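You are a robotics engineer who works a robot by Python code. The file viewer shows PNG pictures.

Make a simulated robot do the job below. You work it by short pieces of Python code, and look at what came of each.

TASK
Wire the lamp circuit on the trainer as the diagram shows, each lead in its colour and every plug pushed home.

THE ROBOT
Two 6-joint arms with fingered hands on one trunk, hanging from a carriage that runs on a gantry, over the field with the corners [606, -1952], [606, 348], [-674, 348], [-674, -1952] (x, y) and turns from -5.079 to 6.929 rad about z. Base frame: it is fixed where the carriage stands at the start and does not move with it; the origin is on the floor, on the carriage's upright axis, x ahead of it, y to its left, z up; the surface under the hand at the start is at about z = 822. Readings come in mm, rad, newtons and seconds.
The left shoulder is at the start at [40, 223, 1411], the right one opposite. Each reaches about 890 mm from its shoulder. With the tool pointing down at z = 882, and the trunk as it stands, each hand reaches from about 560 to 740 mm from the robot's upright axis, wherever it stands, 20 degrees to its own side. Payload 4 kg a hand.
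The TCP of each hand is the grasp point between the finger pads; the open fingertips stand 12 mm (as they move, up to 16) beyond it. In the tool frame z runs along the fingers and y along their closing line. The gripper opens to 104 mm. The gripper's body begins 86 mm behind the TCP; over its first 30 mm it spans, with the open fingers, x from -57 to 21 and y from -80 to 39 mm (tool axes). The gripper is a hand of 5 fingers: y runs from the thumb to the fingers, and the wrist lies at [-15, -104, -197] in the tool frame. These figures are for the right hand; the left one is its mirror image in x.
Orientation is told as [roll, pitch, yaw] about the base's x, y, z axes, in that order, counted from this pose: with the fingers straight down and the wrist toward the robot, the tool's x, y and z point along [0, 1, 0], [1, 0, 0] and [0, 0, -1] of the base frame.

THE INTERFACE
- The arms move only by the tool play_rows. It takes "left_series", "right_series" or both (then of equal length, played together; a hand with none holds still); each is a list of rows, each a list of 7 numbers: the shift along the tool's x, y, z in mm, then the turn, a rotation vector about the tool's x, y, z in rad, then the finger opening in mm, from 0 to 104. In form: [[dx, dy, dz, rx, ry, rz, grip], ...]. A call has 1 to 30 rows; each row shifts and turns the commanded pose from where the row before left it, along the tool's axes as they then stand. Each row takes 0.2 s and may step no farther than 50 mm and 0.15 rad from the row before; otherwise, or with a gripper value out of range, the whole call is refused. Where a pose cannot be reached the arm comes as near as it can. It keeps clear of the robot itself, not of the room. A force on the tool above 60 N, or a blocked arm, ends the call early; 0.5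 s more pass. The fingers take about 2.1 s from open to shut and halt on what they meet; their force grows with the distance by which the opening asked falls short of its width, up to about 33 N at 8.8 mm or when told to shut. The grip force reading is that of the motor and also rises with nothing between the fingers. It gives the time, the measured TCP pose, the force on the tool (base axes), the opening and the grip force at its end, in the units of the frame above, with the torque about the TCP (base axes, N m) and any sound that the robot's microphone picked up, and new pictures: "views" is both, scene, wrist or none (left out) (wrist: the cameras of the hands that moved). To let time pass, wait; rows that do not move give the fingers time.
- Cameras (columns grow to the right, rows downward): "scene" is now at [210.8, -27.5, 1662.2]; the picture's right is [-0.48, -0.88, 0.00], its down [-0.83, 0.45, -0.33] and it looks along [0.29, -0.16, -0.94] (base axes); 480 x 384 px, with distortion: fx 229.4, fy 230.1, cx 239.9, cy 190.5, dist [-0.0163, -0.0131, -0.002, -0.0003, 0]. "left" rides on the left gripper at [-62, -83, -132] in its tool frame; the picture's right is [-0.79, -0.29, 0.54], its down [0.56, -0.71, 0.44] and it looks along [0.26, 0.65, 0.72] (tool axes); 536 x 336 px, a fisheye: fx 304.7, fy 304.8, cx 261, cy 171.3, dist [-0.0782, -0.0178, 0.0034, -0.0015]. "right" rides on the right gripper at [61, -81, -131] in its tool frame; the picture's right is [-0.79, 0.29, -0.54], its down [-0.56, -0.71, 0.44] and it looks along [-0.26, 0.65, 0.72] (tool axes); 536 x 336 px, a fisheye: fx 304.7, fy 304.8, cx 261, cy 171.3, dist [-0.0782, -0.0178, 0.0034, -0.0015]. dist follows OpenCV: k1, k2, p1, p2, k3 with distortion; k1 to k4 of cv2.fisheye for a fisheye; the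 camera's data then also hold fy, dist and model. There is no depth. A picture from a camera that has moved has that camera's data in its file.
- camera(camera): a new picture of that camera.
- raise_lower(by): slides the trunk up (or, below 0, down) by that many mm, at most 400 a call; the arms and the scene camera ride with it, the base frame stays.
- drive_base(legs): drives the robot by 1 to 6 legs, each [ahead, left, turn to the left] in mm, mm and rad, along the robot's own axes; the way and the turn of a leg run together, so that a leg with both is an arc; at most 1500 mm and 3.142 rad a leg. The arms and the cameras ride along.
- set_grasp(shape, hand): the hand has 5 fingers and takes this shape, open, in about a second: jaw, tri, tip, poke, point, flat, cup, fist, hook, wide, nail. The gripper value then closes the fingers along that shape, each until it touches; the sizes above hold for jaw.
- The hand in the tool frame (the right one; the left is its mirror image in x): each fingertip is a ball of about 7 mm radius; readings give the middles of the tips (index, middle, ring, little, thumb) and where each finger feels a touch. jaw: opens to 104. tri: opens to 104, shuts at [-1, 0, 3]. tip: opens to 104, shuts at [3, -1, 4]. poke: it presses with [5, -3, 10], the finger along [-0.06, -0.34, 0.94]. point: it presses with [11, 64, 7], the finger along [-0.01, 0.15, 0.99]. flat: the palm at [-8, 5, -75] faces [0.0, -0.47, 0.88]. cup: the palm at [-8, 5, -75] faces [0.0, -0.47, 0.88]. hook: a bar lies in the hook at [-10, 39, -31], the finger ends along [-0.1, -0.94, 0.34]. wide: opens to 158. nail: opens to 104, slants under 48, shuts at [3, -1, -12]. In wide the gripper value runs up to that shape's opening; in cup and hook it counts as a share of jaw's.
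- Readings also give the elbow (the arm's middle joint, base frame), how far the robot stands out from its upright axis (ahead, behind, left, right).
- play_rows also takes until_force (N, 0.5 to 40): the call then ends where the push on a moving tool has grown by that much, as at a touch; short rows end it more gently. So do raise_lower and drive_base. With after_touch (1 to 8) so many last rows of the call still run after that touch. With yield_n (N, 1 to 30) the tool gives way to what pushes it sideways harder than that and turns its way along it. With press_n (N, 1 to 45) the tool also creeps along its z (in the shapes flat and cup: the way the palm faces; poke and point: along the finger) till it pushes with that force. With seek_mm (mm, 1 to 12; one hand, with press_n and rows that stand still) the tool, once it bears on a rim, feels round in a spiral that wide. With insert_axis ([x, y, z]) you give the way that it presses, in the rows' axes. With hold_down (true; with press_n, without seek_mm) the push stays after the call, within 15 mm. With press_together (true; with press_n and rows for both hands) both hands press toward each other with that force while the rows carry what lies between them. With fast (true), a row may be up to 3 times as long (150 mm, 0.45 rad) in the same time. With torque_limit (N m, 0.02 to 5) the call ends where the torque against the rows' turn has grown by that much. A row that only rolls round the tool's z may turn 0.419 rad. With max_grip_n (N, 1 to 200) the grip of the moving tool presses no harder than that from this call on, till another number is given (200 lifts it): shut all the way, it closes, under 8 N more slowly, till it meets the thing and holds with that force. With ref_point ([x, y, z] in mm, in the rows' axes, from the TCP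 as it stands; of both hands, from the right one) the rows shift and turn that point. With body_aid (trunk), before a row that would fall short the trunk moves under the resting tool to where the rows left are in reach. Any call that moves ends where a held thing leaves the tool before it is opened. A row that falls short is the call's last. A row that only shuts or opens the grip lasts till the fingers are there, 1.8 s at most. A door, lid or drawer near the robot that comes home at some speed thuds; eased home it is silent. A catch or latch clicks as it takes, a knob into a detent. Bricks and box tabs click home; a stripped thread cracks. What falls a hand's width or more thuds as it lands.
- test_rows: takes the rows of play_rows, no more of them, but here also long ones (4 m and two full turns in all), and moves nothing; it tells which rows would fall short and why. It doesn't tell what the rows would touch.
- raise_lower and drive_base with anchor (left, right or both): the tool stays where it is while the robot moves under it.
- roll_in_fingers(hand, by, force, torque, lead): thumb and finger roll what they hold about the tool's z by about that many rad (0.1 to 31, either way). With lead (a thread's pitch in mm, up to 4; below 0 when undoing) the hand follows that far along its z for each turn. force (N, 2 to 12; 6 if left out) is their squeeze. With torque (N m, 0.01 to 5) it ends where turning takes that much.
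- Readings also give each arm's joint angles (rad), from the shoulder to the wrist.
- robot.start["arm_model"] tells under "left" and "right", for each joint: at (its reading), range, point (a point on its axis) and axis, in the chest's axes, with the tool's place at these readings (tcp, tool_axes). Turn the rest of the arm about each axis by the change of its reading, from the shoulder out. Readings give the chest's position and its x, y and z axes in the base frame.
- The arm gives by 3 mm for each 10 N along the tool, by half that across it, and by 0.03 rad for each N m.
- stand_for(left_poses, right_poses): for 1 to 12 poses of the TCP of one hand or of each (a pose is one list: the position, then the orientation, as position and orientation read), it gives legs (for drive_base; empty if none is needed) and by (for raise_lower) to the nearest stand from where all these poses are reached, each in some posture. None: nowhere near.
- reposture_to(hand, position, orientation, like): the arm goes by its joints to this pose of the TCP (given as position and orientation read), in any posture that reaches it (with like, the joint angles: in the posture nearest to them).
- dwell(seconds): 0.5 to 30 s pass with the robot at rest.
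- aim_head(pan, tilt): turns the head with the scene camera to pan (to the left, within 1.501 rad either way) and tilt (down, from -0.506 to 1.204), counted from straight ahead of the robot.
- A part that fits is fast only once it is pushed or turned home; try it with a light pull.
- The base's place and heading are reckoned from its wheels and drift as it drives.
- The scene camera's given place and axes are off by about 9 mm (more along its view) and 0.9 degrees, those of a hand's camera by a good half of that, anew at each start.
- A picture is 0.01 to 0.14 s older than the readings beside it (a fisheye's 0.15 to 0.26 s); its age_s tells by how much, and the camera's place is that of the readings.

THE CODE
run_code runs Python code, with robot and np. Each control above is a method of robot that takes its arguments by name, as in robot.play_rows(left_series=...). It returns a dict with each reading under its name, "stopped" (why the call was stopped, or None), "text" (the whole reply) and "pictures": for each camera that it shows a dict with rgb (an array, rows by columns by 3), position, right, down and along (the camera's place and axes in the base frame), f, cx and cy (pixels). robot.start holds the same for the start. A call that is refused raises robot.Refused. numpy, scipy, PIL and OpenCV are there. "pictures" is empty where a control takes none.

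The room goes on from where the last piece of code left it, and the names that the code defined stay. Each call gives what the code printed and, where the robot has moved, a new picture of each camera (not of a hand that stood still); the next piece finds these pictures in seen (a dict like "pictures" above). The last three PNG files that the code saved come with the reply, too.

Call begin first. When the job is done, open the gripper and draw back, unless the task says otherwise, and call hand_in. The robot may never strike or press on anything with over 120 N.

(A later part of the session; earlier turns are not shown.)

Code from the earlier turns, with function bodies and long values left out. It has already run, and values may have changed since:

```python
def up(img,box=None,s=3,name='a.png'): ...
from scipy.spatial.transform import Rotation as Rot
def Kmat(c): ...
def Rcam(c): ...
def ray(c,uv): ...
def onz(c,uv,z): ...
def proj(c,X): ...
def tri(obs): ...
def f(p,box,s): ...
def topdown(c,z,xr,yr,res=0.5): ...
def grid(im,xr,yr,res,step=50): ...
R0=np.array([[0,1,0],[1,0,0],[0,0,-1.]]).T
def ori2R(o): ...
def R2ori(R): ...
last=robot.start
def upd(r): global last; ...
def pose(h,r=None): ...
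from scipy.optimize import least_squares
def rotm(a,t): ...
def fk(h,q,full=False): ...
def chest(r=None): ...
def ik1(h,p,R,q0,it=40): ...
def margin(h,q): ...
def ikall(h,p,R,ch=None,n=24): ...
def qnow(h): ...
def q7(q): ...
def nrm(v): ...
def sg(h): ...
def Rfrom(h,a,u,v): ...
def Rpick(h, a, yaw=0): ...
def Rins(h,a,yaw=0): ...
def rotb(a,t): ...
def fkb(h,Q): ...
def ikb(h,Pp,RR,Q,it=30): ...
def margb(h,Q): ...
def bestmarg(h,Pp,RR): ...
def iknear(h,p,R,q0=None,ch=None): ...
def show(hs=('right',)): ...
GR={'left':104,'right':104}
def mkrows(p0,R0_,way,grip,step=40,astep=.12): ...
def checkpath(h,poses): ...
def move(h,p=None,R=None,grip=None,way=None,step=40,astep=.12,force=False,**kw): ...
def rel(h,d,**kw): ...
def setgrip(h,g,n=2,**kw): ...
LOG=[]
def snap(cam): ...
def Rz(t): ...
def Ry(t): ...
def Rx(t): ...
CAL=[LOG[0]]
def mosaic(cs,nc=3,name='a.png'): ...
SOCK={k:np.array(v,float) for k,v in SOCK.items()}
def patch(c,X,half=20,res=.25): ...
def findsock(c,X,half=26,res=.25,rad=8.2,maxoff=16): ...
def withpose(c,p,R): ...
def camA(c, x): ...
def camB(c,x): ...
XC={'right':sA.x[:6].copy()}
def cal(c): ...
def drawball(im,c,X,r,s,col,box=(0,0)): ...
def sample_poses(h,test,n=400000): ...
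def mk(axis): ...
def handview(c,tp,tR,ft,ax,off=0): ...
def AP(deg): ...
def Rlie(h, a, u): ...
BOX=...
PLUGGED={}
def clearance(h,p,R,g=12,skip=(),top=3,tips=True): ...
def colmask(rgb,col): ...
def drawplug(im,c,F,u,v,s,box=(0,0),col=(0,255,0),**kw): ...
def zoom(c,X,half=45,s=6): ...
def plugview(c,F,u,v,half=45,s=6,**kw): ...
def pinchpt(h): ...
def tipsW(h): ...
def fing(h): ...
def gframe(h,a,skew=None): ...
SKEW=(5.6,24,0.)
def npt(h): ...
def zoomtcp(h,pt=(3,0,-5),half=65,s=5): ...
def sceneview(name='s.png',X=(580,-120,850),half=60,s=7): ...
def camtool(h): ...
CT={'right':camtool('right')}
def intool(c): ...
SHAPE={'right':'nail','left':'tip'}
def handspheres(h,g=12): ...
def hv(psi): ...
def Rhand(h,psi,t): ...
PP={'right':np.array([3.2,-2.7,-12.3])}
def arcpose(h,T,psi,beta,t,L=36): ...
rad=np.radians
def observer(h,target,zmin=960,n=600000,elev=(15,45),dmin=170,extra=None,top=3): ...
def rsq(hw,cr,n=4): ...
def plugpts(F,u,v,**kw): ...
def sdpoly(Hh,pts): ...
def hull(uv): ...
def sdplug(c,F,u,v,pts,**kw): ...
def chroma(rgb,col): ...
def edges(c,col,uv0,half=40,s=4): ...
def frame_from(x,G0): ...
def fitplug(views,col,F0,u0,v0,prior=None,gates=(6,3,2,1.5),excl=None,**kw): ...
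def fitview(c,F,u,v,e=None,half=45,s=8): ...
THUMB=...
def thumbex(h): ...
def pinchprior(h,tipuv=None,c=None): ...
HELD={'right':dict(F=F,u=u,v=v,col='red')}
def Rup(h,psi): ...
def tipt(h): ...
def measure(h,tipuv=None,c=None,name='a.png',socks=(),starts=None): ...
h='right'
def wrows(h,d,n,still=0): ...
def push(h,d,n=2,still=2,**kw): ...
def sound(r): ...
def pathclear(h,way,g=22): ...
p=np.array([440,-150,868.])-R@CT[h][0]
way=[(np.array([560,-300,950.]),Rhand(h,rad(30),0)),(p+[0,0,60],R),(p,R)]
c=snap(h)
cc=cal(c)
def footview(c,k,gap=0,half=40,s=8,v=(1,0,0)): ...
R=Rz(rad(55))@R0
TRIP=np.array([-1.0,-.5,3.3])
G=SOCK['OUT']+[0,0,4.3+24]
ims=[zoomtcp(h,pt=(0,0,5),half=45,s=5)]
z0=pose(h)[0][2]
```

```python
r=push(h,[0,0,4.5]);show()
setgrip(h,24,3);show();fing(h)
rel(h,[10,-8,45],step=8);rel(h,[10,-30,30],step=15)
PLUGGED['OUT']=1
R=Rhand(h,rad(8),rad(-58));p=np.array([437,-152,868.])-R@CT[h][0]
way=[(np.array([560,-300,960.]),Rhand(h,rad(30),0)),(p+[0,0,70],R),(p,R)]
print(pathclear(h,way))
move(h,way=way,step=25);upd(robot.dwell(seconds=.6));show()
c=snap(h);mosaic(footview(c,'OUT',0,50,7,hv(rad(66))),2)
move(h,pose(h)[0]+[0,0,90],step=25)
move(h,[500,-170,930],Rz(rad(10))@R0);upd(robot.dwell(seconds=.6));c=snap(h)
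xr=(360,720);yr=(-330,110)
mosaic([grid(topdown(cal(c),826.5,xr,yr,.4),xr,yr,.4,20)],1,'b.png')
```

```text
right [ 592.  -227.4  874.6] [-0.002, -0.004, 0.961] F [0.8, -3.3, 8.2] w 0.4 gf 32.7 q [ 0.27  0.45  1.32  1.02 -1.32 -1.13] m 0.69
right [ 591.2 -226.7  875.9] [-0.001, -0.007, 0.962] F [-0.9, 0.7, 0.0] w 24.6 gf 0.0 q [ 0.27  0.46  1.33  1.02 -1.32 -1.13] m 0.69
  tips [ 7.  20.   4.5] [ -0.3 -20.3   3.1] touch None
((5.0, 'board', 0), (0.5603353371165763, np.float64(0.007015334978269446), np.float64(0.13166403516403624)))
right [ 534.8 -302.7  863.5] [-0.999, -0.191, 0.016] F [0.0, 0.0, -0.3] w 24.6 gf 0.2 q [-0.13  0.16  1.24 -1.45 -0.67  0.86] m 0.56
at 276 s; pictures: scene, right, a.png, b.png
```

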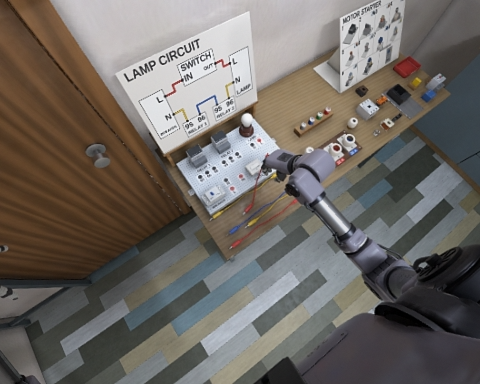

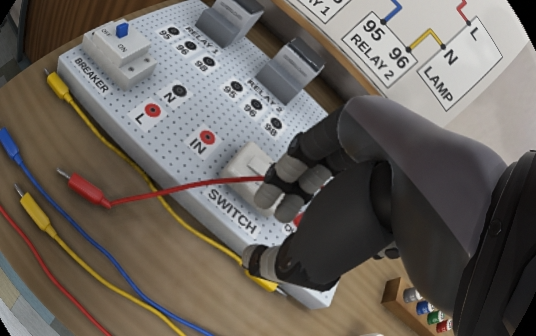

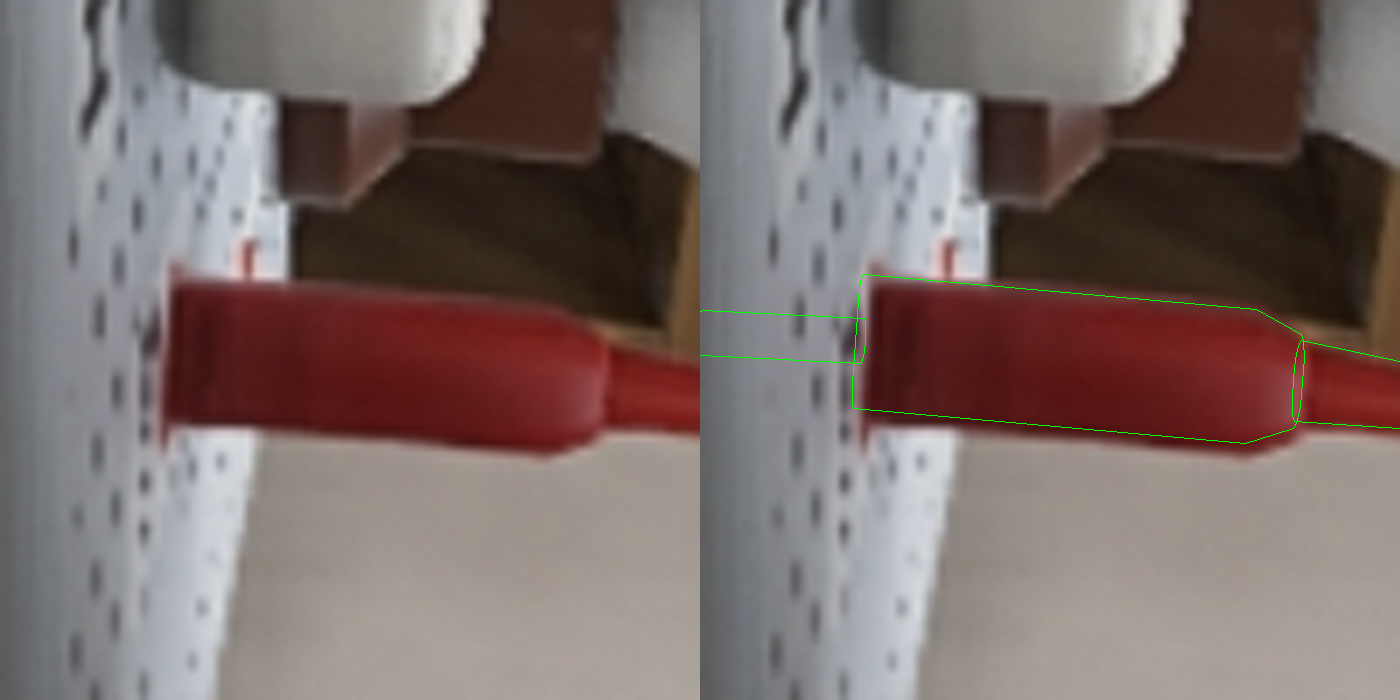

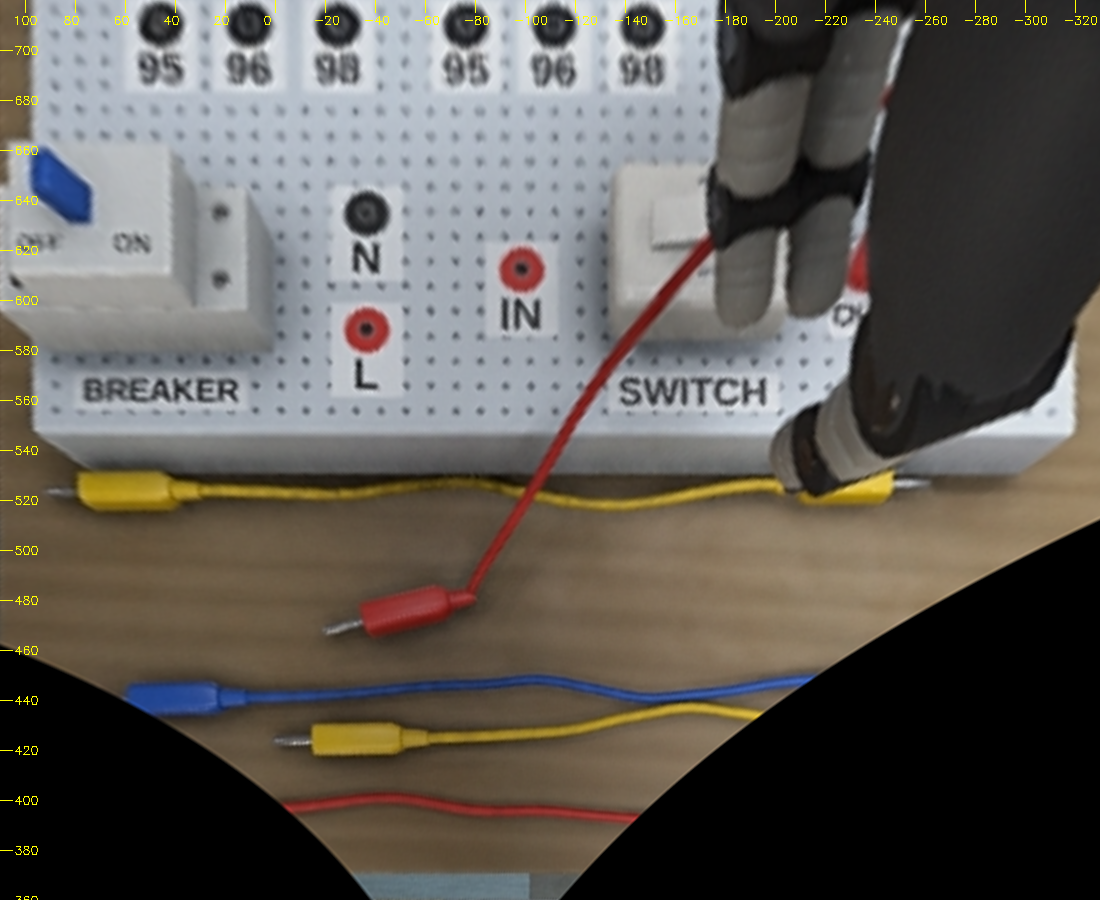

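```python
def park(h,z=1120):
    cp,cR=chest();p,R=pose(h)
    tgt=cp*[1,1,0]+cR@np.array([520,-400*sg(h),0])+[0,0,z]
    mid=np.array([(p[0]+tgt[0])/2,(p[1]+tgt[1])/2,z-60])
    move(h,way=[(p+[0,0,max(0,1000-p[2])],R),(mid,cR@R0),(tgt,cR@R0)])
park('right');show()
upd(robot.drive_base(legs=[[10,-630,0]]));print(last['robot x, y, heading'],last['chest position'],last['chest axes']);show(['left','right'])
h='left';upd(robot.set_grasp(shape='nail',hand=h));SHAPE[h]='nail';GR[h]=20
CALL=[]
views=[([500,60,990],R0),([560,-20,990],R0),([600,-100,990],Rz(.5)@R0),([620,-30,980],Rz(-.5)@R0),([620,-80,970],Rz(-1.1)@R0),([620,-100,970],Rhand(h,0,rad(40))),([590,-100,980],Rhand(h,.6,rad(40))),
([600,60,980],Rhand(h,0,rad(-25))),([530,40,960],Rhand(h,-.3,rad(-45))),([490,-20,910],Rz(.1)@R0)]
for p,R in views:
    try:
        pc=pathclear(h,[(p,R)])[0]
        if pc[0]<25: print('skip',p,pc);continue
        move(h,p,R);upd(robot.dwell(seconds=.6));CALL.append(snap(h));show([h])
    except Exception as ex: print(p,ex)
upd(robot.aim_head(pan=.6,tilt=1.2))
mosaic(CALL)
```

```text
right [ 609.  -253.6 1119.3] [0.005, 0.006, 0.003] F [0.9, -0.4, 0.2] w 24.6 gf 0.0 q [ 0.28  0.6   2.01  0.56 -1.58  0.24] m 0.42
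[99.4, -484.1, 0.0] [98.3, -483.7, 1406.8] [[1.0, -0.002, 0.0], [0.002, 1.0, 0.0002], [0.0, -0.0002, 1.0]]
left [ 617.7  -84.7 1119.7] [0.003, 0.002, -0.001] F [-0.3, 0.5, -0.3] w 104.2 gf 0.0 q [ 0.28  0.59  2.02  0.54 -1.59  0.24] m 0.42
right [ 618.  -885.7 1117.4] [0.004, 0.004, 0.003] F [-0.3, -0.3, 0.7] w 24.6 gf 0.1 q [ 0.28  0.6   2.01  0.56 -1.58  0.24] m 0.43
[500, 60, 990] path bad: margin 0.34 err 46.5 dq 0.29
left [560.2 -21.6 988.6] [0.001, 0.001, -0.002] F [0.1, -0.2, 0.2] w 19.6 gf 0.1 q [-0.13  0.8   1.91  0.63 -1.04  0.28] m 0.61
left [601.1 -99.2 992.5] [-0.005, -0.006, 0.498] F [0.2, 0.3, -0.3] w 19.2 gf 0.0 q [ 0.12  0.23  1.85 -0.09 -1.4   0.53] m 0.61
left [618.9 -29.4 978.2] [-0.004, 0.002, -0.499] F [0.1, 1.1, 0.2] w 19.2 gf 0.1 q [ 0.21  0.69  1.57  1.   -1.22 -0.52] m 0.79
left [620.9 -80.8 969.1] [0.004, -0.002, -1.099] F [0.3, -0.3, -0.3] w 19.2 gf 0.0 q [ 0.4   0.56  1.39  1.13 -1.55 -1.13] m 0.46
left [618.2 -99.6 972.8] [-0.686, 0.15, 0.178] F [-0.9, 0.3, -0.3] w 19.2 gf 0.0 q [ 0.12  0.66  1.59  1.14 -1.05  0.37] m 0.93
left [ 591.2 -100.8  977.7] [-0.679, 0.146, 0.776] F [-0.2, -0.6, 0.1] w 19.2 gf 0.1 q [-0.17  0.55  1.91  0.39 -0.92  1.28] m 0.6
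left [598.7  60.9 978.9] [0.424, -0.097, 0.213] F [0.0, 0.7, 1.0] w 19.2 gf 0.1 q [ 0.06  0.53  1.63 -0.06 -1.06  0.25] m 0.88
left [529.7  40.5 959.6] [0.773, -0.167, -0.136] F [0.7, -0.3, -0.1] w 19.2 gf 0.2 q [-0.32  0.53  1.75 -0.49 -0.68  0.32] m 0.76
left [490.7 -21.5 912.1] [0.004, 0.003, 0.097] F [1.0, 0.5, -0.2] w 19.2 gf 0.1 q [-0.39  0.74  1.89  0.43 -0.83  0.43] m 0.63
at 306 s; pictures: scene, right, left, a.png
```

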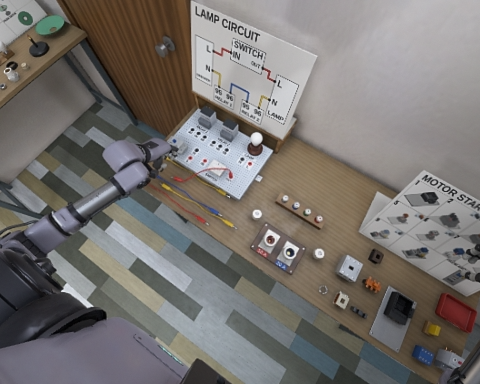

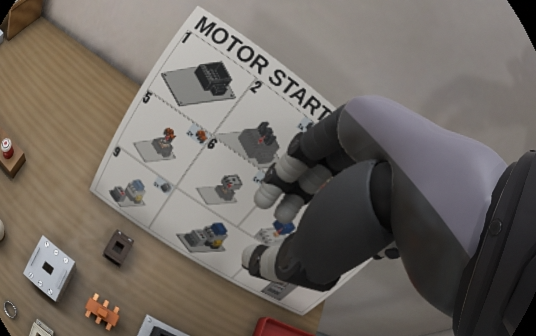

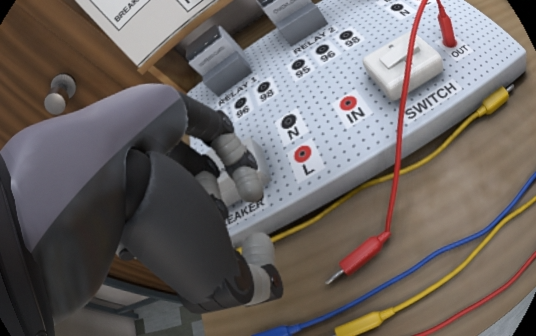

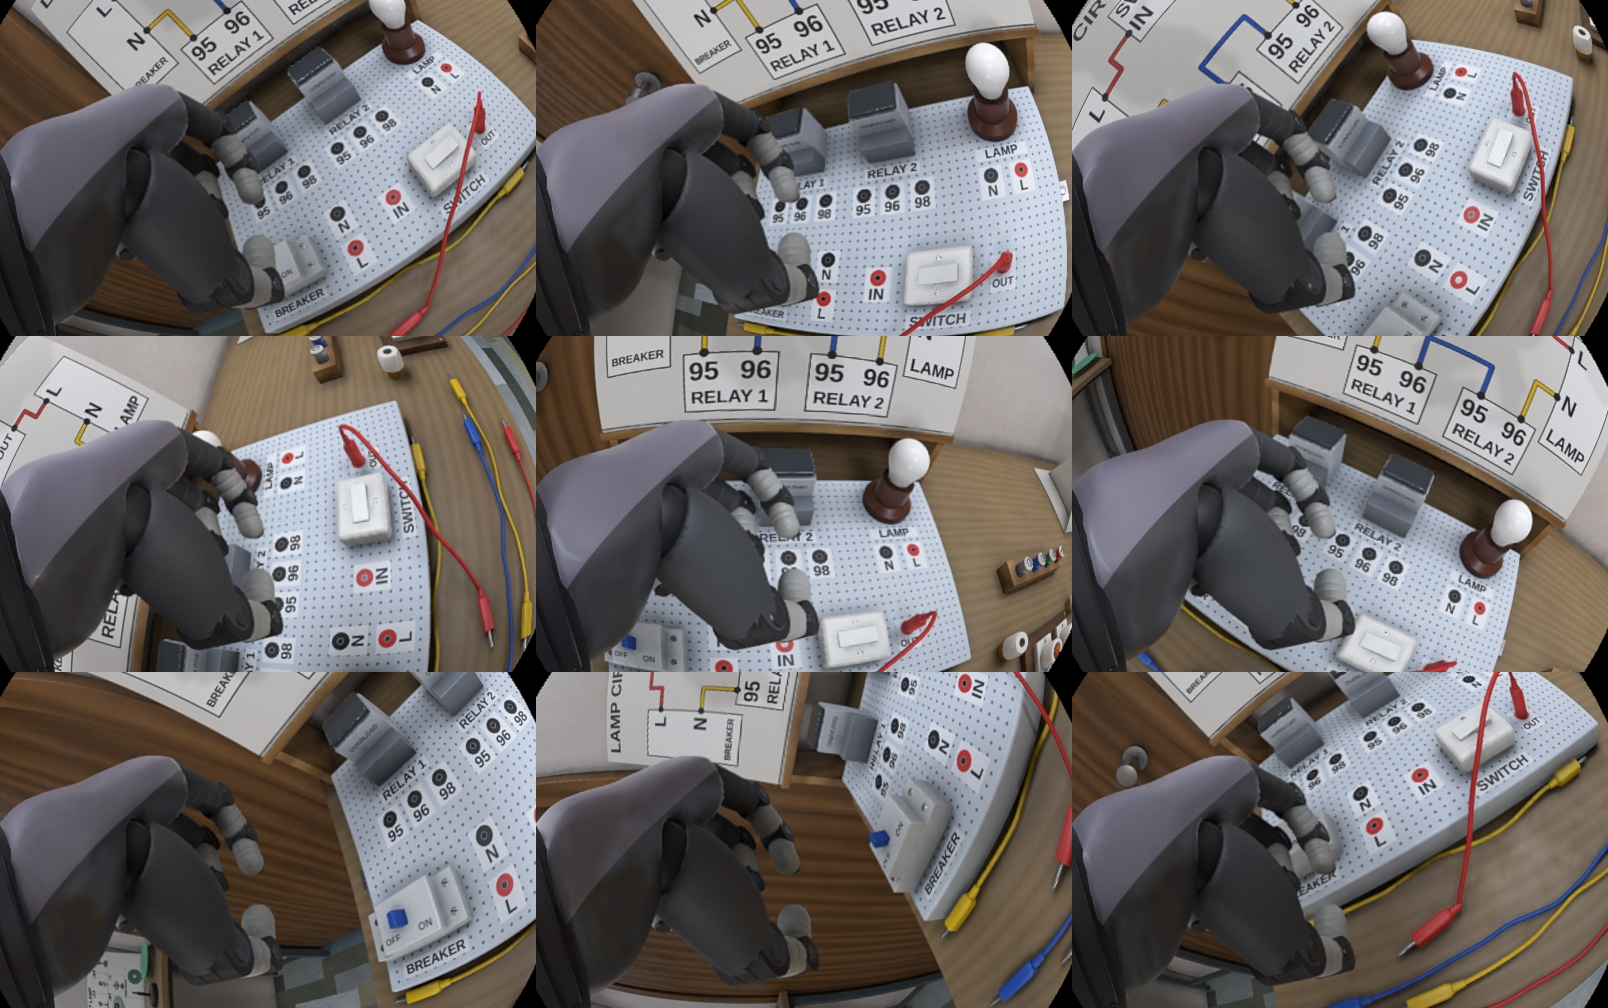

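```python
SOCK0={k:v.copy() for k,v in SOCK.items()};BOX0={k:list(v) for k,v in BOX.items()}
CEN=np.array([630,-110,850.4])
def placed(y): return {k:Rz(y[3])@(v-CEN)+CEN+y[:3] for k,v in SOCK0.items()}
def detect(cs,maxoff=14):
    O=[]
    for i,c in enumerate(cs):
        for k,X in SOCK.items():
            if k in PLUGGED: continue
            ok,uv,Xn,sc,err,rr=findsock(cal(c),X,maxoff=maxoff)
            if ok: O.append((i,k,uv))
    return O
def setplace(y):
    global YP
    YP=np.array(y);SOCK.update(placed(YP))
    for k,b in BOX0.items(): BOX[k]=list(np.array(b,float)+np.repeat(YP[:3],2))
BOX0['table'][5]=821
for it in range(2):
    O=detect(CALL);print(len(O),[sum(o[0]==i for o in O) for i in range(len(CALL))])
    def res_(x):
        cs=[camA(c,x) for c in CALL];Sx=placed(x[6:])
        return np.concatenate([proj(cs[i],Sx[k])[0]-uv for i,k,uv in O])
    s=least_squares(res_,np.zeros(10),loss='soft_l1',f_scale=.5);print(s.x[:3],s.x[3:6]*1000,s.x[6:9],s.x[9]*1000,s.fun.std())
    XC['left']=s.x[:6];setplace(s.x[6:])
CT['left']=camtool('left');print(CT['left'])
c=CALL[-1];ft=np.array(last['left_fingertips']);print(ft)
ct=intool(c);im,b=zoom(ct,npt('left'),50,6)
for i in [0,4]: drawball(im,ct,ft[i],7,6,(0,255,0),b)
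print(b)
vs=[cal(CALL[i]) for i in [3,8]]
F,u,v,Es,s_=fitplug(vs,'red',np.array([473,-36,826.5])+YP[:3],nrm([-.23,.97,0]),nrm([.97,.23,0]));print(F,u,v,s_.fun.std())
mosaic([im]+[fitview(c,F,u,v,e,50,6) for c,e in zip(vs,Es)],3)
```

```text
67 [10, 8, 9, 8, 4, 5, 8, 7, 8]
[-0.24  2.   -1.71] [-0.37  1.67  8.11] [ 1.33 -0.56  0.24] -2.5176962730718024 0.4254869537391742
66 [10, 8, 9, 8, 4, 5, 8, 6, 8]
[-0.2   1.98 -1.68] [-0.51  1.59  8.12] [ 1.35 -0.56  0.17] -2.498271993610336 0.42649246878912794
(array([ -60.93,  -84.3 , -133.38]), array([[-0.78,  0.56,  0.26],
       [-0.3 , -0.7 ,  0.65],
       [ 0.55,  0.43,  0.72]]))
[[ -7.3  16.3 -12.1]
 [  9.9  -4.5 -47.2]
 [ 26.   -6.8 -55. ]
 [ 41.4 -10.4 -62.6]
 [ -1.4 -18.3 -13.2]]
[205 171]
[473.67 -36.13 832.13] [-0.24  0.97  0.02] [ 0.97  0.24 -0.01] 0.26628873595210456
at 306 s; pictures: a.png
```

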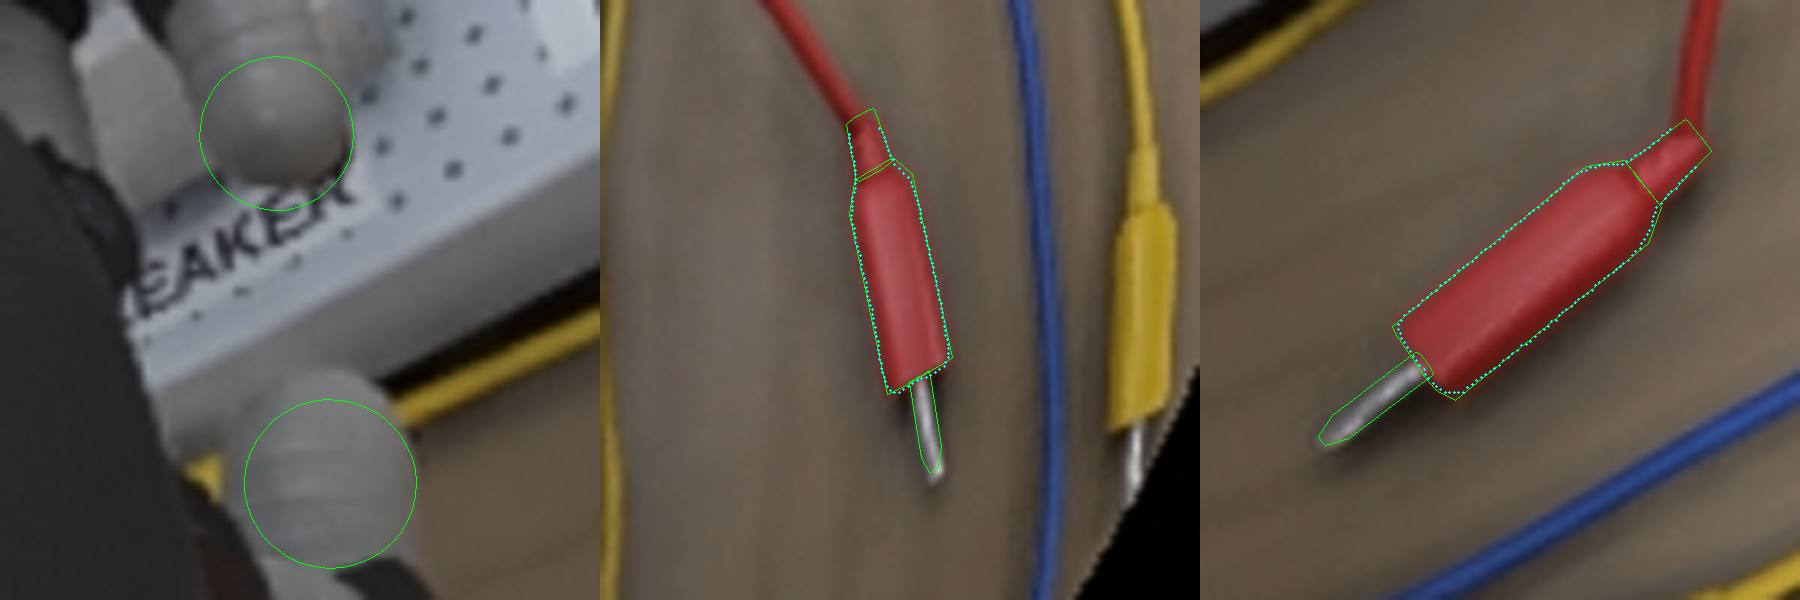

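```python
ims=[]
cr=[c for c in LOG if c['cam']=='right'];
# the right camera's nail picture at opening 20
for c in cr:
    pass
c=[c for c in cr if abs(c['tp'][0]-488.5)<.3 and abs(c['tp'][2]-898.9)<.3][1]
ct=intool(c);im,b=zoom(ct,npt('right'),50,6)
for f_ in [[7.1,15.9,-11.7],[1.2,-18.1,-12.9]]: drawball(im,ct,np.array(f_),7,6,(0,255,0),b)
ims.append(im[:,::-1].copy())
ct=intool(CALL[-2]);im,b=zoom(ct,npt('left'),50,6)
for i in [0,4]: drawball(im,ct,ft[i],7,6,(0,255,0),b)
ims.append(im);mosaic(ims,2)
def lieprior(z=826.5,w=10):
    return lambda F,u,v: w*np.array([F[2]-z-YP[2],u[2]*30,v[2]*10])
for i in [0,2,3,7,8]:
    try:
        F,u,v,Es,s_=fitplug([cal(CALL[i])],'red',np.array([474,-36,826.5]),nrm([-.23,.97,0]),nrm([.97,.23,0]),prior=lieprior());print(i,F,u,len(Es[0]),s_.fun.std())
    except Exception as ex: print(i,ex)
for i in [6,7]:
    F,u,v,Es,s_=fitplug([cal(CALL[i])],'yellow',np.array([524,77,826.5]),nrm([0,1,0]),nrm([1,0,0]),prior=lieprior());print(i,F,u,len(Es[0]),s_.fun.std())
for c in [CAL[9],cr[-1]]:
    F,u,v,Es,s_=fitplug([cal(c)],'yellow',np.array([524,77,826.5]),nrm([0,1,0]),nrm([1,0,0]),prior=lieprior());print('R',F,u,len(Es[0]),s_.fun.std())
F,u,v,Es,s_=fitplug([cal(cr[-1])],'red',np.array([474,-36,826.5]),nrm([-.23,.97,0]),nrm([.97,.23,0]),prior=lieprior());print('R red',F,u,len(Es[0]),s_.fun.std())
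```

```text
0 [473.36 -36.4  826.67] [-0.23  0.97 -0.  ] 99 0.3863583650508714
2 [473.24 -36.41 826.67] [-0.24  0.97 -0.  ] 124 0.1505592883355985
3 [472.44 -35.91 826.67] [-0.24  0.97 -0.  ] 120 0.16143351508644502
7 [474.52 -36.03 826.67] [-0.23  0.97 -0.  ] 116 0.36280858060335036
8 [475.37 -35.21 826.67] [-0.23  0.97 -0.  ] 142 0.19268217762394552
6 [526.66  74.08 826.68] [0.04 1.   0.  ] 130 3.274795532020137
7 [525.98  74.72 826.67] [-0.01  1.   -0.  ] 126 0.22424361054405703
R [523.96  75.27 826.67] [-0.01  1.   -0.  ] 112 0.23038257858936062
R [523.63  74.05 826.67] [-0.01  1.   -0.  ] 86 0.21290331571200155
R red [472.   -36.63 826.67] [-0.23  0.97 -0.  ] 121 0.16392898084152827
at 306 s; pictures: a.png
```

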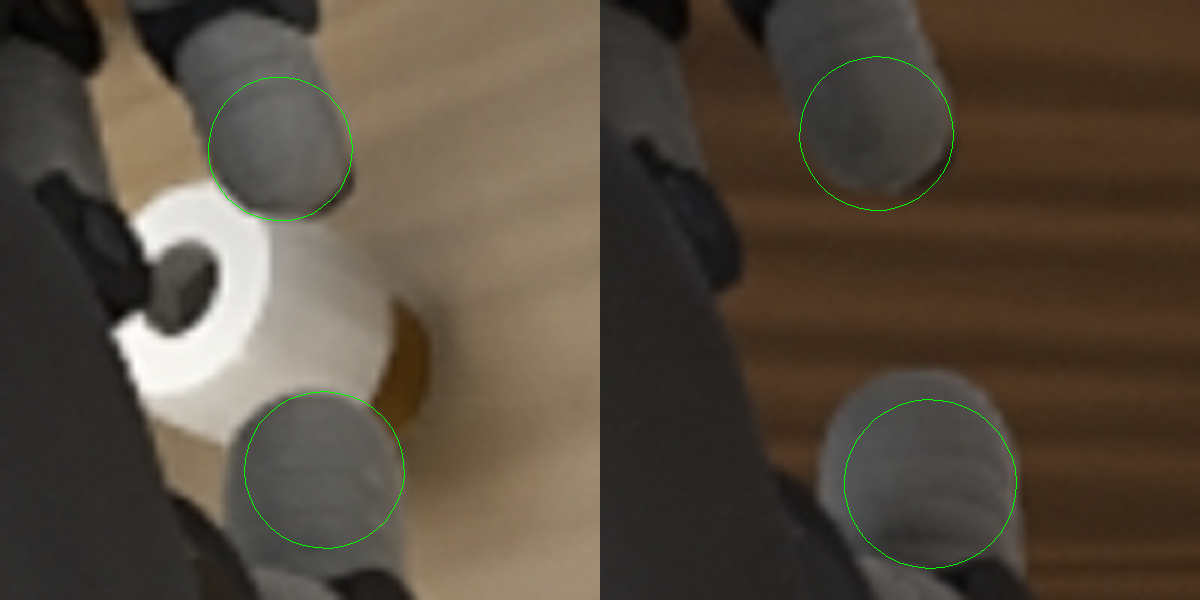

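```python
def camtool_x(h,x):
    cs=[c for c in LOG if c['cam']==h]
    t=np.mean([c['tR'].T@(c['position']-c['tp']) for c in cs],0);R=Rot.from_matrix([c['tR'].T@Rcam(c) for c in cs]).mean().as_matrix()
    return t,R
tn,Rn=camtool_x('left',0);print(tn,np.std([c['tR'].T@(c['position']-c['tp']) for c in CALL],0))
ftl=ft[[0,4]].copy();uvf=proj(intool(CALL[-2]),ftl)+np.array([[0,-3.5],[-.3,-4.3]])
for wgt in [0,1,3,10]:
    def res_(x):
        cs=[camA(c,x) for c in CALL];Sx=placed(x[6:])
        ctt=withpose(CALL[0],tn+Rn@x[:3],Rn@Rot.from_rotvec(x[3:6]).as_matrix())
        return np.concatenate([proj(cs[i],Sx[k])[0]-uv for i,k,uv in O]+[wgt*(proj(ctt,ftl)-uvf).ravel()])
    s=least_squares(res_,np.zeros(10));print(wgt,s.x[:3],s.x[3:6]*1000,s.x[6:9],s.x[9]*1000,s.fun[:-4].std(),s.fun[-4:]/max(wgt,1e-9))
    if wgt==3: s3=s
# spread of the left fingertip readings
for g in [24,20,16,20]:
    setgrip('left',g,3);fing('left')
upd(robot.dwell(seconds=.6));c=snap('left');ft=np.array(last['left_fingertips'])
ct=intool(c);im,b=zoom(ct,npt('left'),50,6)
for i in [0,4]: drawball(im,ct,ft[i],7,6,(0,255,0),b)
mosaic([im],1)
```

```text
[ -61.76  -81.87 -132.93] [0.87 0.57 1.01]
0 [-0.23  1.9  -1.61] [-0.75  1.81  8.1 ] [ 1.36 -0.6   0.14] -2.6862322549530835 0.42552502203591097 [-0.  0.  0.  0.]
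1 [-0.13  4.3  -1.71] [5.23 0.83 3.96] [ 1.06 -0.33  0.38] -1.8507017072830139 0.48189145052238763 [-0.02  0.96  0.01  1.48]
3 [-0.11  5.2  -1.82] [7.5  0.49 2.48] [ 0.94 -0.23  0.49] -1.5929307137066036 0.5277813229530812 [ 0.03 -0.01 -0.03  0.37]
10 [-0.04  5.28 -2.25] [7.87 0.13 2.84] [ 0.85 -0.29  0.51] -1.7752529260547347 0.54814516206158 [ 0.05 -0.08 -0.04  0.11]
  tips [ -7.6  18.5 -12.6] [ -0.7 -19.7 -12.9] touch None
  tips [ -6.8  15.2 -12.4] [ -1.2 -18.  -13.8] touch None
  tips [ -6.8  13.7 -12. ] [ -0.3 -16.2 -12.5] touch None
  tips [ -6.6  16.2 -11.9] [ -0.4 -18.  -13.4] touch None
at 311 s; pictures: scene, a.png
```

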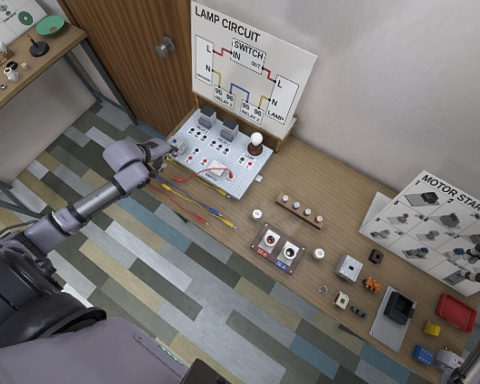

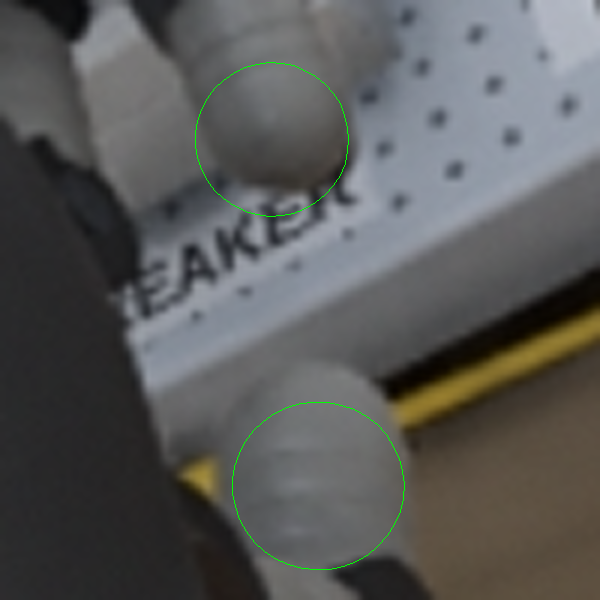

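```python
XC['left']=s3.x[:6];setplace(s3.x[6:]);CT['left']=camtool('left')
def campose(c):
    cc=cal(c);h=c['cam'];Rw=Rcam(cc)@CT[h][1].T;return cc['position']-Rw@CT[h][0],Rw
def look(h,wait=.5):
    upd(robot.dwell(seconds=wait));return snap(h)
def fitlie(c,col,F,u,z=826.5):
    v=nrm(np.cross(u,[0,0,1]))
    F,u,v,Es,s_=fitplug([cal(c)],col,np.array(F,float),nrm(u),v,prior=lieprior(z));print('lying',F,u,len(Es[0]),round(s_.fun.std(),2))
    return F,nrm(u*[1,1,0]),fitview(cal(c),F,u,v,Es[0],65,5)
def approach(h,col,F,u,s=23,g=20,z=826.5,dv=0):
    R=Rlie(h,0.,u);G=np.array(F)-s*nrm(u)
    way=[(G+[0,0,70]-R@npt(h),R),(G+[0,0,22]-R@npt(h),R)]
    print('clear at grasp',clearance(h,G-R@npt(h),R,g,skip=('table',)))
    move(h,way=way,grip=g,step=25)
    c=look(h);F,u,im=fitlie(c,col,F,u,z);pw,Rw=campose(c)
    R=Rlie(h,0.,u);G=F-s*u+dv*(R@gframe(h,0)[:,1]);pm,Rm=pose(h)
    d=G+[0,0,10]-R@npt(h)-pw;print('corr',d)
    move(h,pm+d,R,step=6);return F,u,im
def touchdown(h,Fz=4,d=13):
    r=push(h,[0,0,-d],n=int(d/1.2),still=0,until_force=Fz);show([h]);print(tipsW(h));fing(h);return r
h='left'
F,u,im=approach(h,'red',[474,-36,826.7],nrm([-.235,.97,0]))
touchdown(h)
mosaic([im,zoomtcp(h,pt=npt(h))],2)
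```

```text
clear at grasp [(4.4, 'board', 7), (42.1, 'brk', 7), (52.9, 'brk2', 7)]
lying [473.16 -36.14 827.  ] [-0.23  0.97 -0.  ] 158 0.3
corr [ -1.93  -0.32 -10.59]
left [477.3 -53.4 815.5] [-0.005, 0.0, 0.464] F [0.7, 0.5, 3.2] w 18.7 gf 0.1 q [-0.29  0.33  1.63 -0.07 -0.79  0.69] m 0.73
[[494.71 -52.   827.43]
 [461.35 -61.75 828.9 ]]
  tips [ -6.6  16.2 -11.9] [ -0.4 -18.  -13.4] touch [[-9.6, 14.2, -5.1], None, None, None, [-5.5, -13.3, -4.9]]
at 316 s; pictures: scene, left, a.png
```

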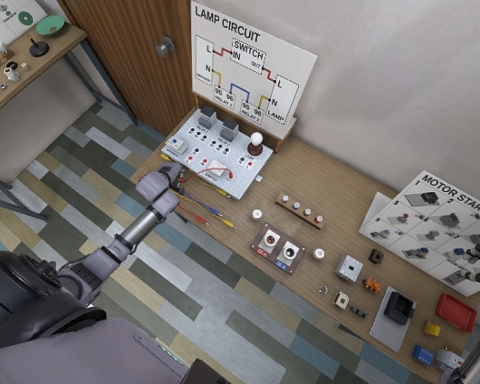

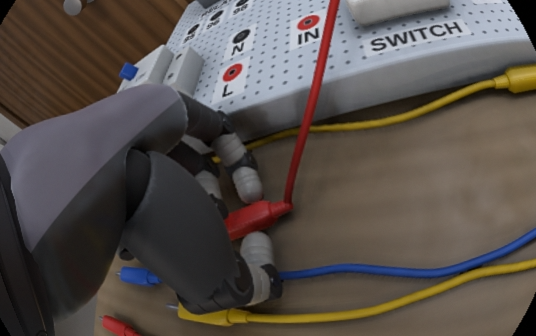

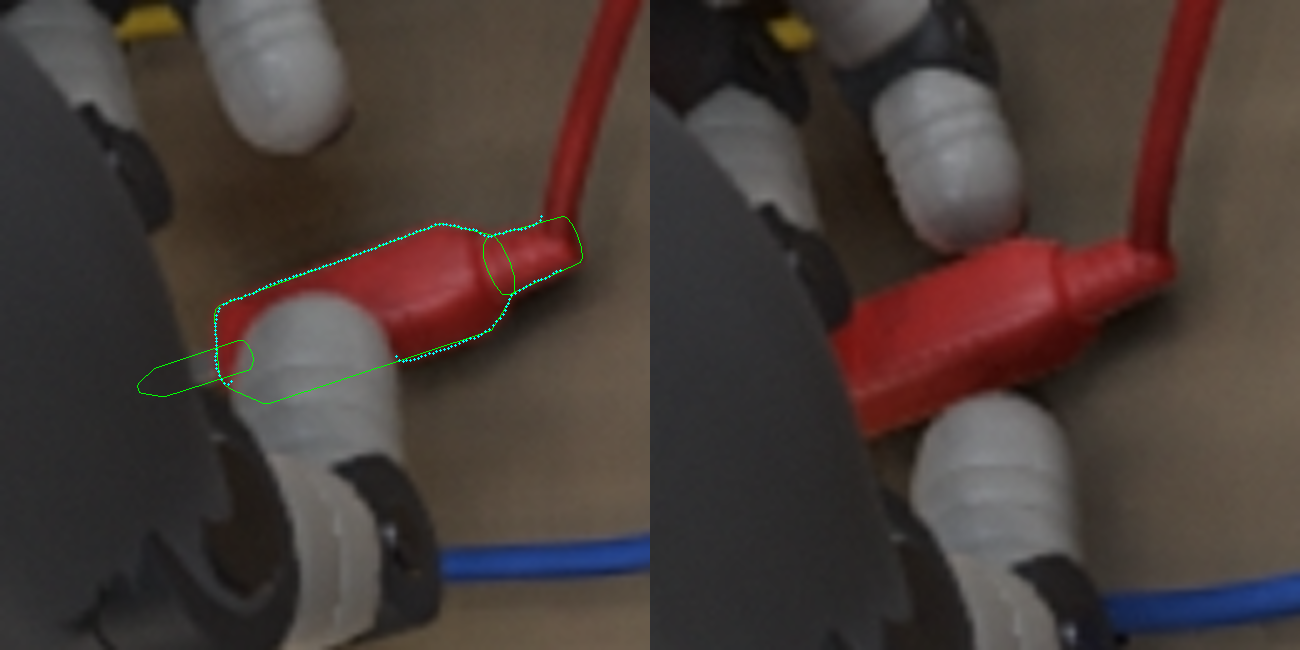

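```python
def grab(h,lift=20):
    GR[h]=0
    upd(robot.play_rows(**{h+'_series':[[0,0,0,0,0,0,0]]*4},max_grip_n=5,press_n=3));show([h]);fing(h)
    ims=[zoomtcp(h,pt=npt(h),half=50)]
    r=push(h,[0,0,lift],n=int(lift/5),still=2);show([h]);fing(h)
    ims.append(zoomtcp(h,pt=npt(h),half=50));return ims
ims=grab(h)
setgrip(h,0,6,max_grip_n=14);show([h]);fing(h);ims.append(zoomtcp(h,pt=npt(h),half=50))
mosaic(ims,3)
```

```text
left [475.8 -53.7 813.8] [-0.005, 0.003, 0.465] F [0.5, -0.6, 3.0] w 9.6 gf 4.9 q [-0.29  0.34  1.63 -0.07 -0.79  0.69] m 0.74
  tips [ -7.4   9.1 -13.1] [ -1.3 -13.  -14.1] touch [[-6.3, 5.6, -11.2], None, None, None, [-2.9, -6.5, -10.7]]
left [476.  -53.9 830.8] [-0.005, 0.003, 0.465] F [0.2, -1.0, -0.5] w 7.5 gf 5.0 q [-0.3   0.36  1.7  -0.05 -0.84  0.7 ] m 0.76
  tips [ -7.1   8.5 -11.8] [  1.1 -12.3 -12.7] touch [[-5.1, 3.9, -12.2], None, None, None, [-1.9, -7.2, -12.7]]
left [476.2 -53.7 830.9] [-0.003, 0.001, 0.465] F [-0.4, 0.5, -0.3] w 6.3 gf 13.9 q [-0.3   0.36  1.69 -0.05 -0.84  0.7 ] m 0.76
  tips [ -7.3   7.5 -12.4] [  1.4 -12.3 -13.8] touch [[-5.2, 2.8, -11.6], None, None, None, [-0.9, -6.7, -13.4]]
at 320 s; pictures: scene, left, a.png
```

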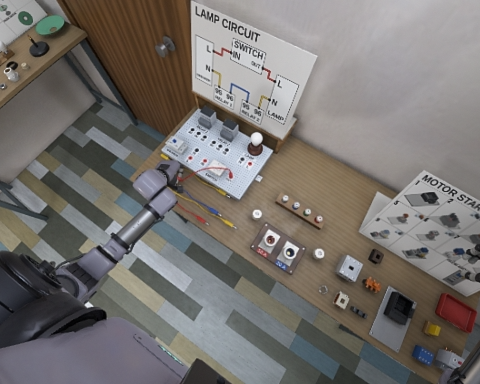

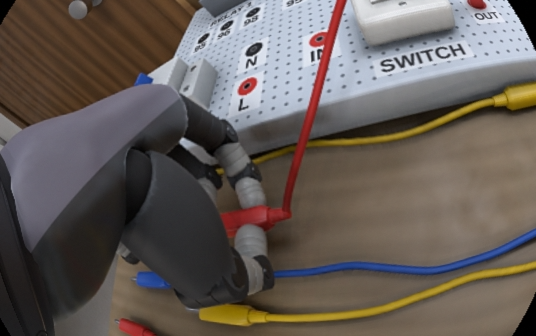

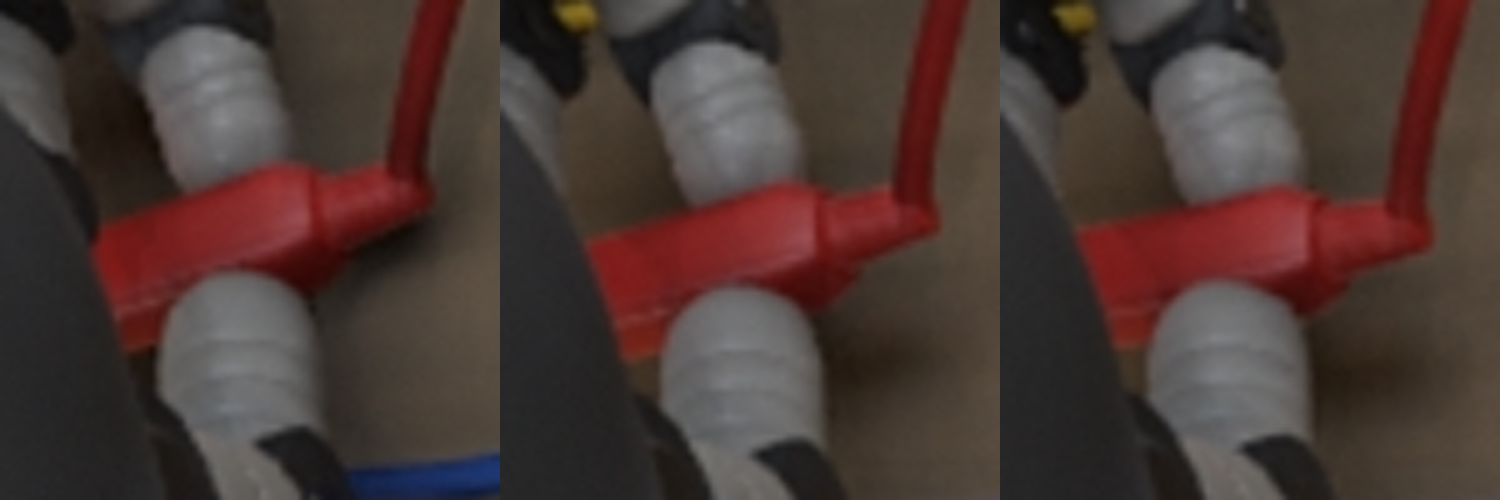

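```python
setgrip(h,0,4,max_grip_n=9);show([h]);fing(h)
push(h,[0,0,35],n=5)
THUMB['left']=np.array([[234,250],[235,236],[239,228],[245,224],[252,223],[260,226],[266,233],[269,245],[280,256],[280,300],[232,300]],float)
SKEW=(7.5,21,0)
G_=gframe(h,0.);PP[h]=np.array([-3.2,-2.2,-12.6])
HELD[h]=dict(F=PP[h]+23*G_[:,0],u=G_[:,0],v=G_[:,1],col='red',s=23)
def pinchprior(h,tipuv=None,c=None):
    ft=np.array(last[h+'_fingertips']);mid=(ft[0]+ft[4])/2;vv=nrm(ft[0]-ft[4]);s0=HELD[h].get('s',21)
    def pr(F,u,v):
        d=mid-F;w=np.cross(u,v);r=[3*(d@v)/.7,3*(d@w)/2,3*(d@u+s0)/3,3*(vv@u)/.25,3*(vv@w)/.25]
        if tipuv is not None: r+=list(4*(proj(c,F+15*u)[0]-tipuv))
        return np.array(r)
    return pr
def handex(h):
    if h=='left': poly=np.array([[120,120],[200,170],[226,215],[238,255],[238,330],[120,330]],float)
    else: poly=np.array([[400,150],[330,175],[303,215],[295,245],[290,330],[400,330]],float)
    return lambda e:(sdpoly(hull(THUMB[h]),e)<.5)|(sdpoly(hull(poly),e)<1.5)
thumbex=handex
c=measure(h);fing(h);print(HELD[h])
```

```text
left [476.1 -53.8 830.8] [-0.003, 0.001, 0.465] F [0.2, -0.3, 0.1] w 5.8 gf 9.1 q [-0.3   0.36  1.69 -0.05 -0.84  0.7 ] m 0.76
  tips [ -6.1   8.7 -12.3] [  0.  -12.2 -13.5] touch [[-4.7, 3.7, -12.0], None, None, None, [-1.0, -7.2, -12.9]]
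fit n 109 / 111 u [ 0.95  0.28 -0.11] tip [ 34.57   9.16 -15.85] s -23.3 off -1.2 | world dir [-0.18  0.98  0.1 ] tip [468.46 -19.53 885.31]
  box [190 180]
  tips [ -6.1   8.7 -12.3] [  0.  -12.2 -13.5] touch [[-5.1, 4.0, -12.9], None, None, None, [-0.9, -7.4, -13.4]]
{'F': array([ 19.3 ,   4.69, -14.15]), 'u': array([ 0.95,  0.28, -0.11]), 'v': array([-0.28,  0.96, -0.01]), 'col': 'red', 's': 23}
at 323 s; pictures: scene, left, a.png
```

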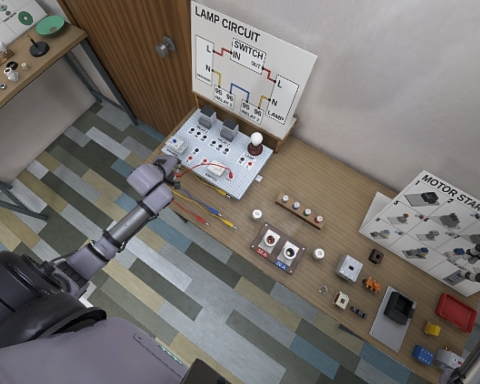

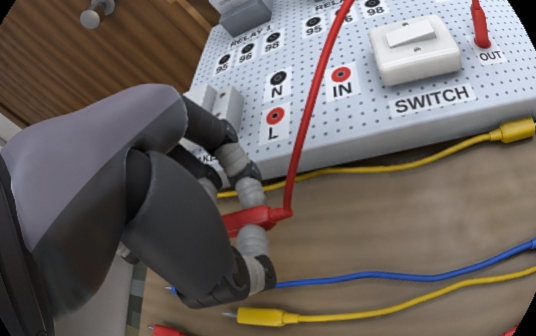

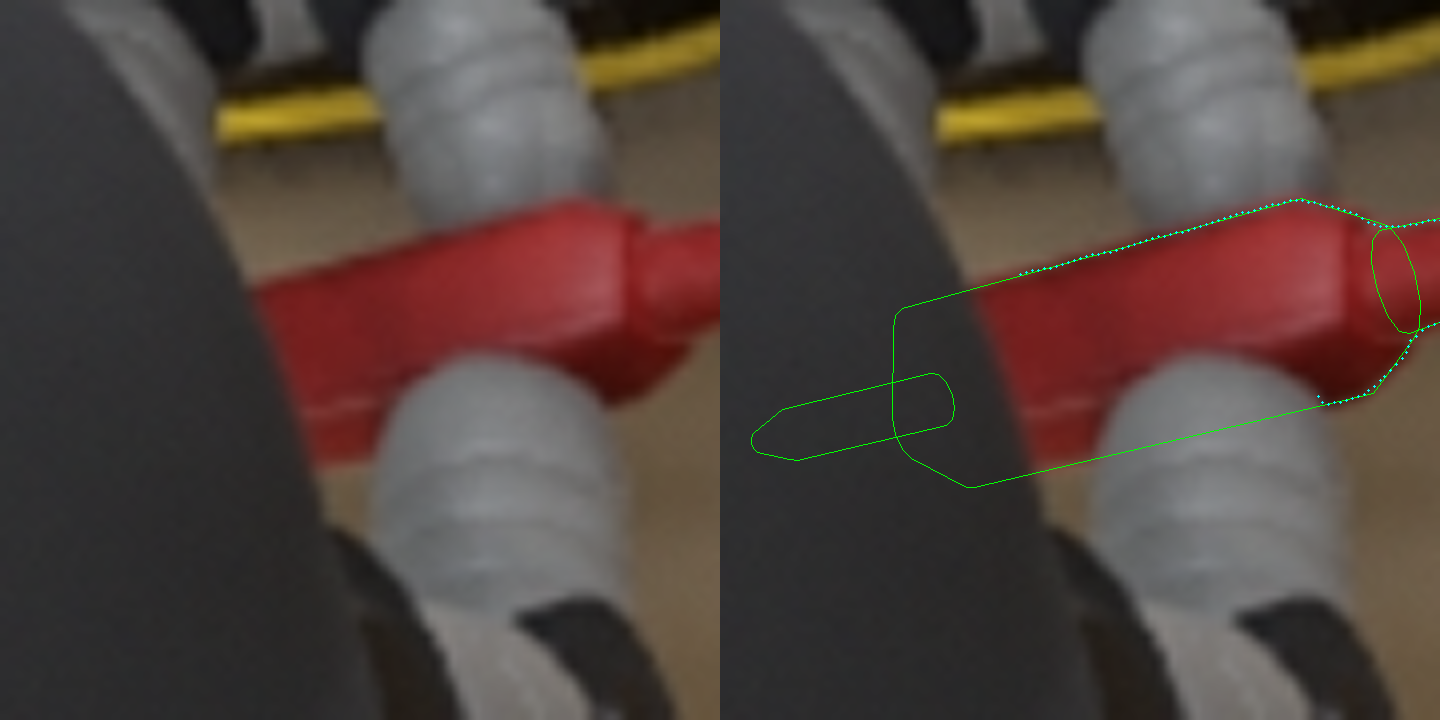

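```python
SKEW=(6.3,21,0)
def pivot_plan(h,yT,psi,a0=-5,L=38,b1=95,zT=839.5,t0=26,t1=6,n=16):
    T=np.array([533+YP[0],yT,zT+YP[2]])
    ARC=[arcpose(h,T,psi,rad(b),rad(t),L) for b,t in zip(np.linspace(t0+a0,b1,n),np.linspace(t0,t1,n))]
    q=qnow(h)
    for p,R in ARC[::5]:
        q,e=iknear(h,p,R,q);print(p,q,round(e,1),clearance(h,p,R,8))
    return ARC
def pivot_start(h,ARC):
    p,R=ARC[0]
    way=[(p+[-10,0,38],R)]
    print(pathclear(h,way,8));move(h,way=way,step=10,astep=.07)
    r=move(h,p+[-7,0,0],R,step=5,until_force=3);show([h]);fing(h);return r
def pivot_run(h,ARC,parts=((0,6),(6,11),(11,16))):
    ims=[]
    for k in parts:
        r=move(h,way=ARC[k[0]:k[1]],step=2,until_force=7);show([h]);fing(h);ims.append(zoomtcp(h,pt=(3*sg(h),0,-3),half=55,s=4))
        if r['stopped']: break
    return ims
ARC=pivot_plan(h,-80,rad(-78))
r=pivot_start(h,ARC)
ims=[zoomtcp(h,pt=(-3,0,-3),half=55,s=4)]
if not r['stopped']: ims+=pivot_run(h,ARC)
mosaic(ims,4)
```

```text
[497.34 -89.   840.66] [ 0.35  0.47  1.03  1.06 -1.67 -1.18] 0.0 [(2.0, 'board', 35), (24.2, 'table', 0), (33.5, 'switch', 7)]
[507.55 -86.82 854.06] [ 0.26  0.52  1.2   1.11 -1.61 -1.15] 0.0 [(18.9, 'board', 3), (34.5, 'switch', 7), (37.7, 'table', 0)]
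[522.51 -83.65 862.67] [ 0.22  0.54  1.3   1.14 -1.52 -1.16] 0.0 [(19.2, 'board', 0), (33.0, 'switch', 6), (43.7, 'rocker', 7)]
[539.74 -79.98 864.93] [ 0.19  0.56  1.34  1.15 -1.43 -1.2 ] 0.0 [(18.8, 'board', 0), (27.3, 'switch', 5), (38.4, 'rocker', 6)]
((39.7, 'board', 3), (0.28137362049265136, np.float64(0.0014731702467617317), np.float64(0.07645841952768051)))
left [489.5 -88.7 840.5] [-0.435, 0.13, -1.097] F [0.2, 1.3, 0.1] w 5.8 gf 8.7 q [ 0.32  0.48  1.07  1.07 -1.67 -1.16] m 0.34
  tips [ -6.1   8.7 -12.3] [  0.  -12.2 -13.5] touch [[-5.2, 3.5, -12.3], None, None, None, [-0.5, -6.6, -12.8]]
left [507.8 -86.4 855.4] [-0.329, 0.095, -1.087] F [-0.7, -0.1, -0.2] w 5.8 gf 9.4 q [ 0.28  0.51  1.19  1.11 -1.61 -1.15] m 0.4
  tips [ -7.1   9.3 -11.2] [  0.  -12.2 -13.5] touch [[-3.7, 4.7, -10.2], None, None, None, [-1.5, -7.1, -12.0]]
left [522.6 -83.4 863.3] [-0.208, 0.058, -1.076] F [-0.9, -0.1, -0.9] w 5.8 gf 9.3 q [ 0.22  0.54  1.3   1.15 -1.52 -1.16] m 0.49
  tips [ -7.1   9.3 -11.2] [  0.  -12.2 -13.5] touch [[-4.2, 5.0, -9.5], None, None, None, [-2.6, -7.3, -9.7]]
left [540.2 -81.6 865.1] [-0.106, 0.034, -1.071] F [-0.8, 1.5, -0.2] w 5.8 gf 9.1 q [ 0.2   0.55  1.33  1.14 -1.43 -1.2 ] m 0.58
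  tips [ -7.1   9.3 -11.2] [  0.  -12.2 -13.5] touch [[-4.9, 4.8, -10.1], None, None, None, [-2.7, -7.2, -9.7]]
at 339 s; pictures: scene, left, a.png
```

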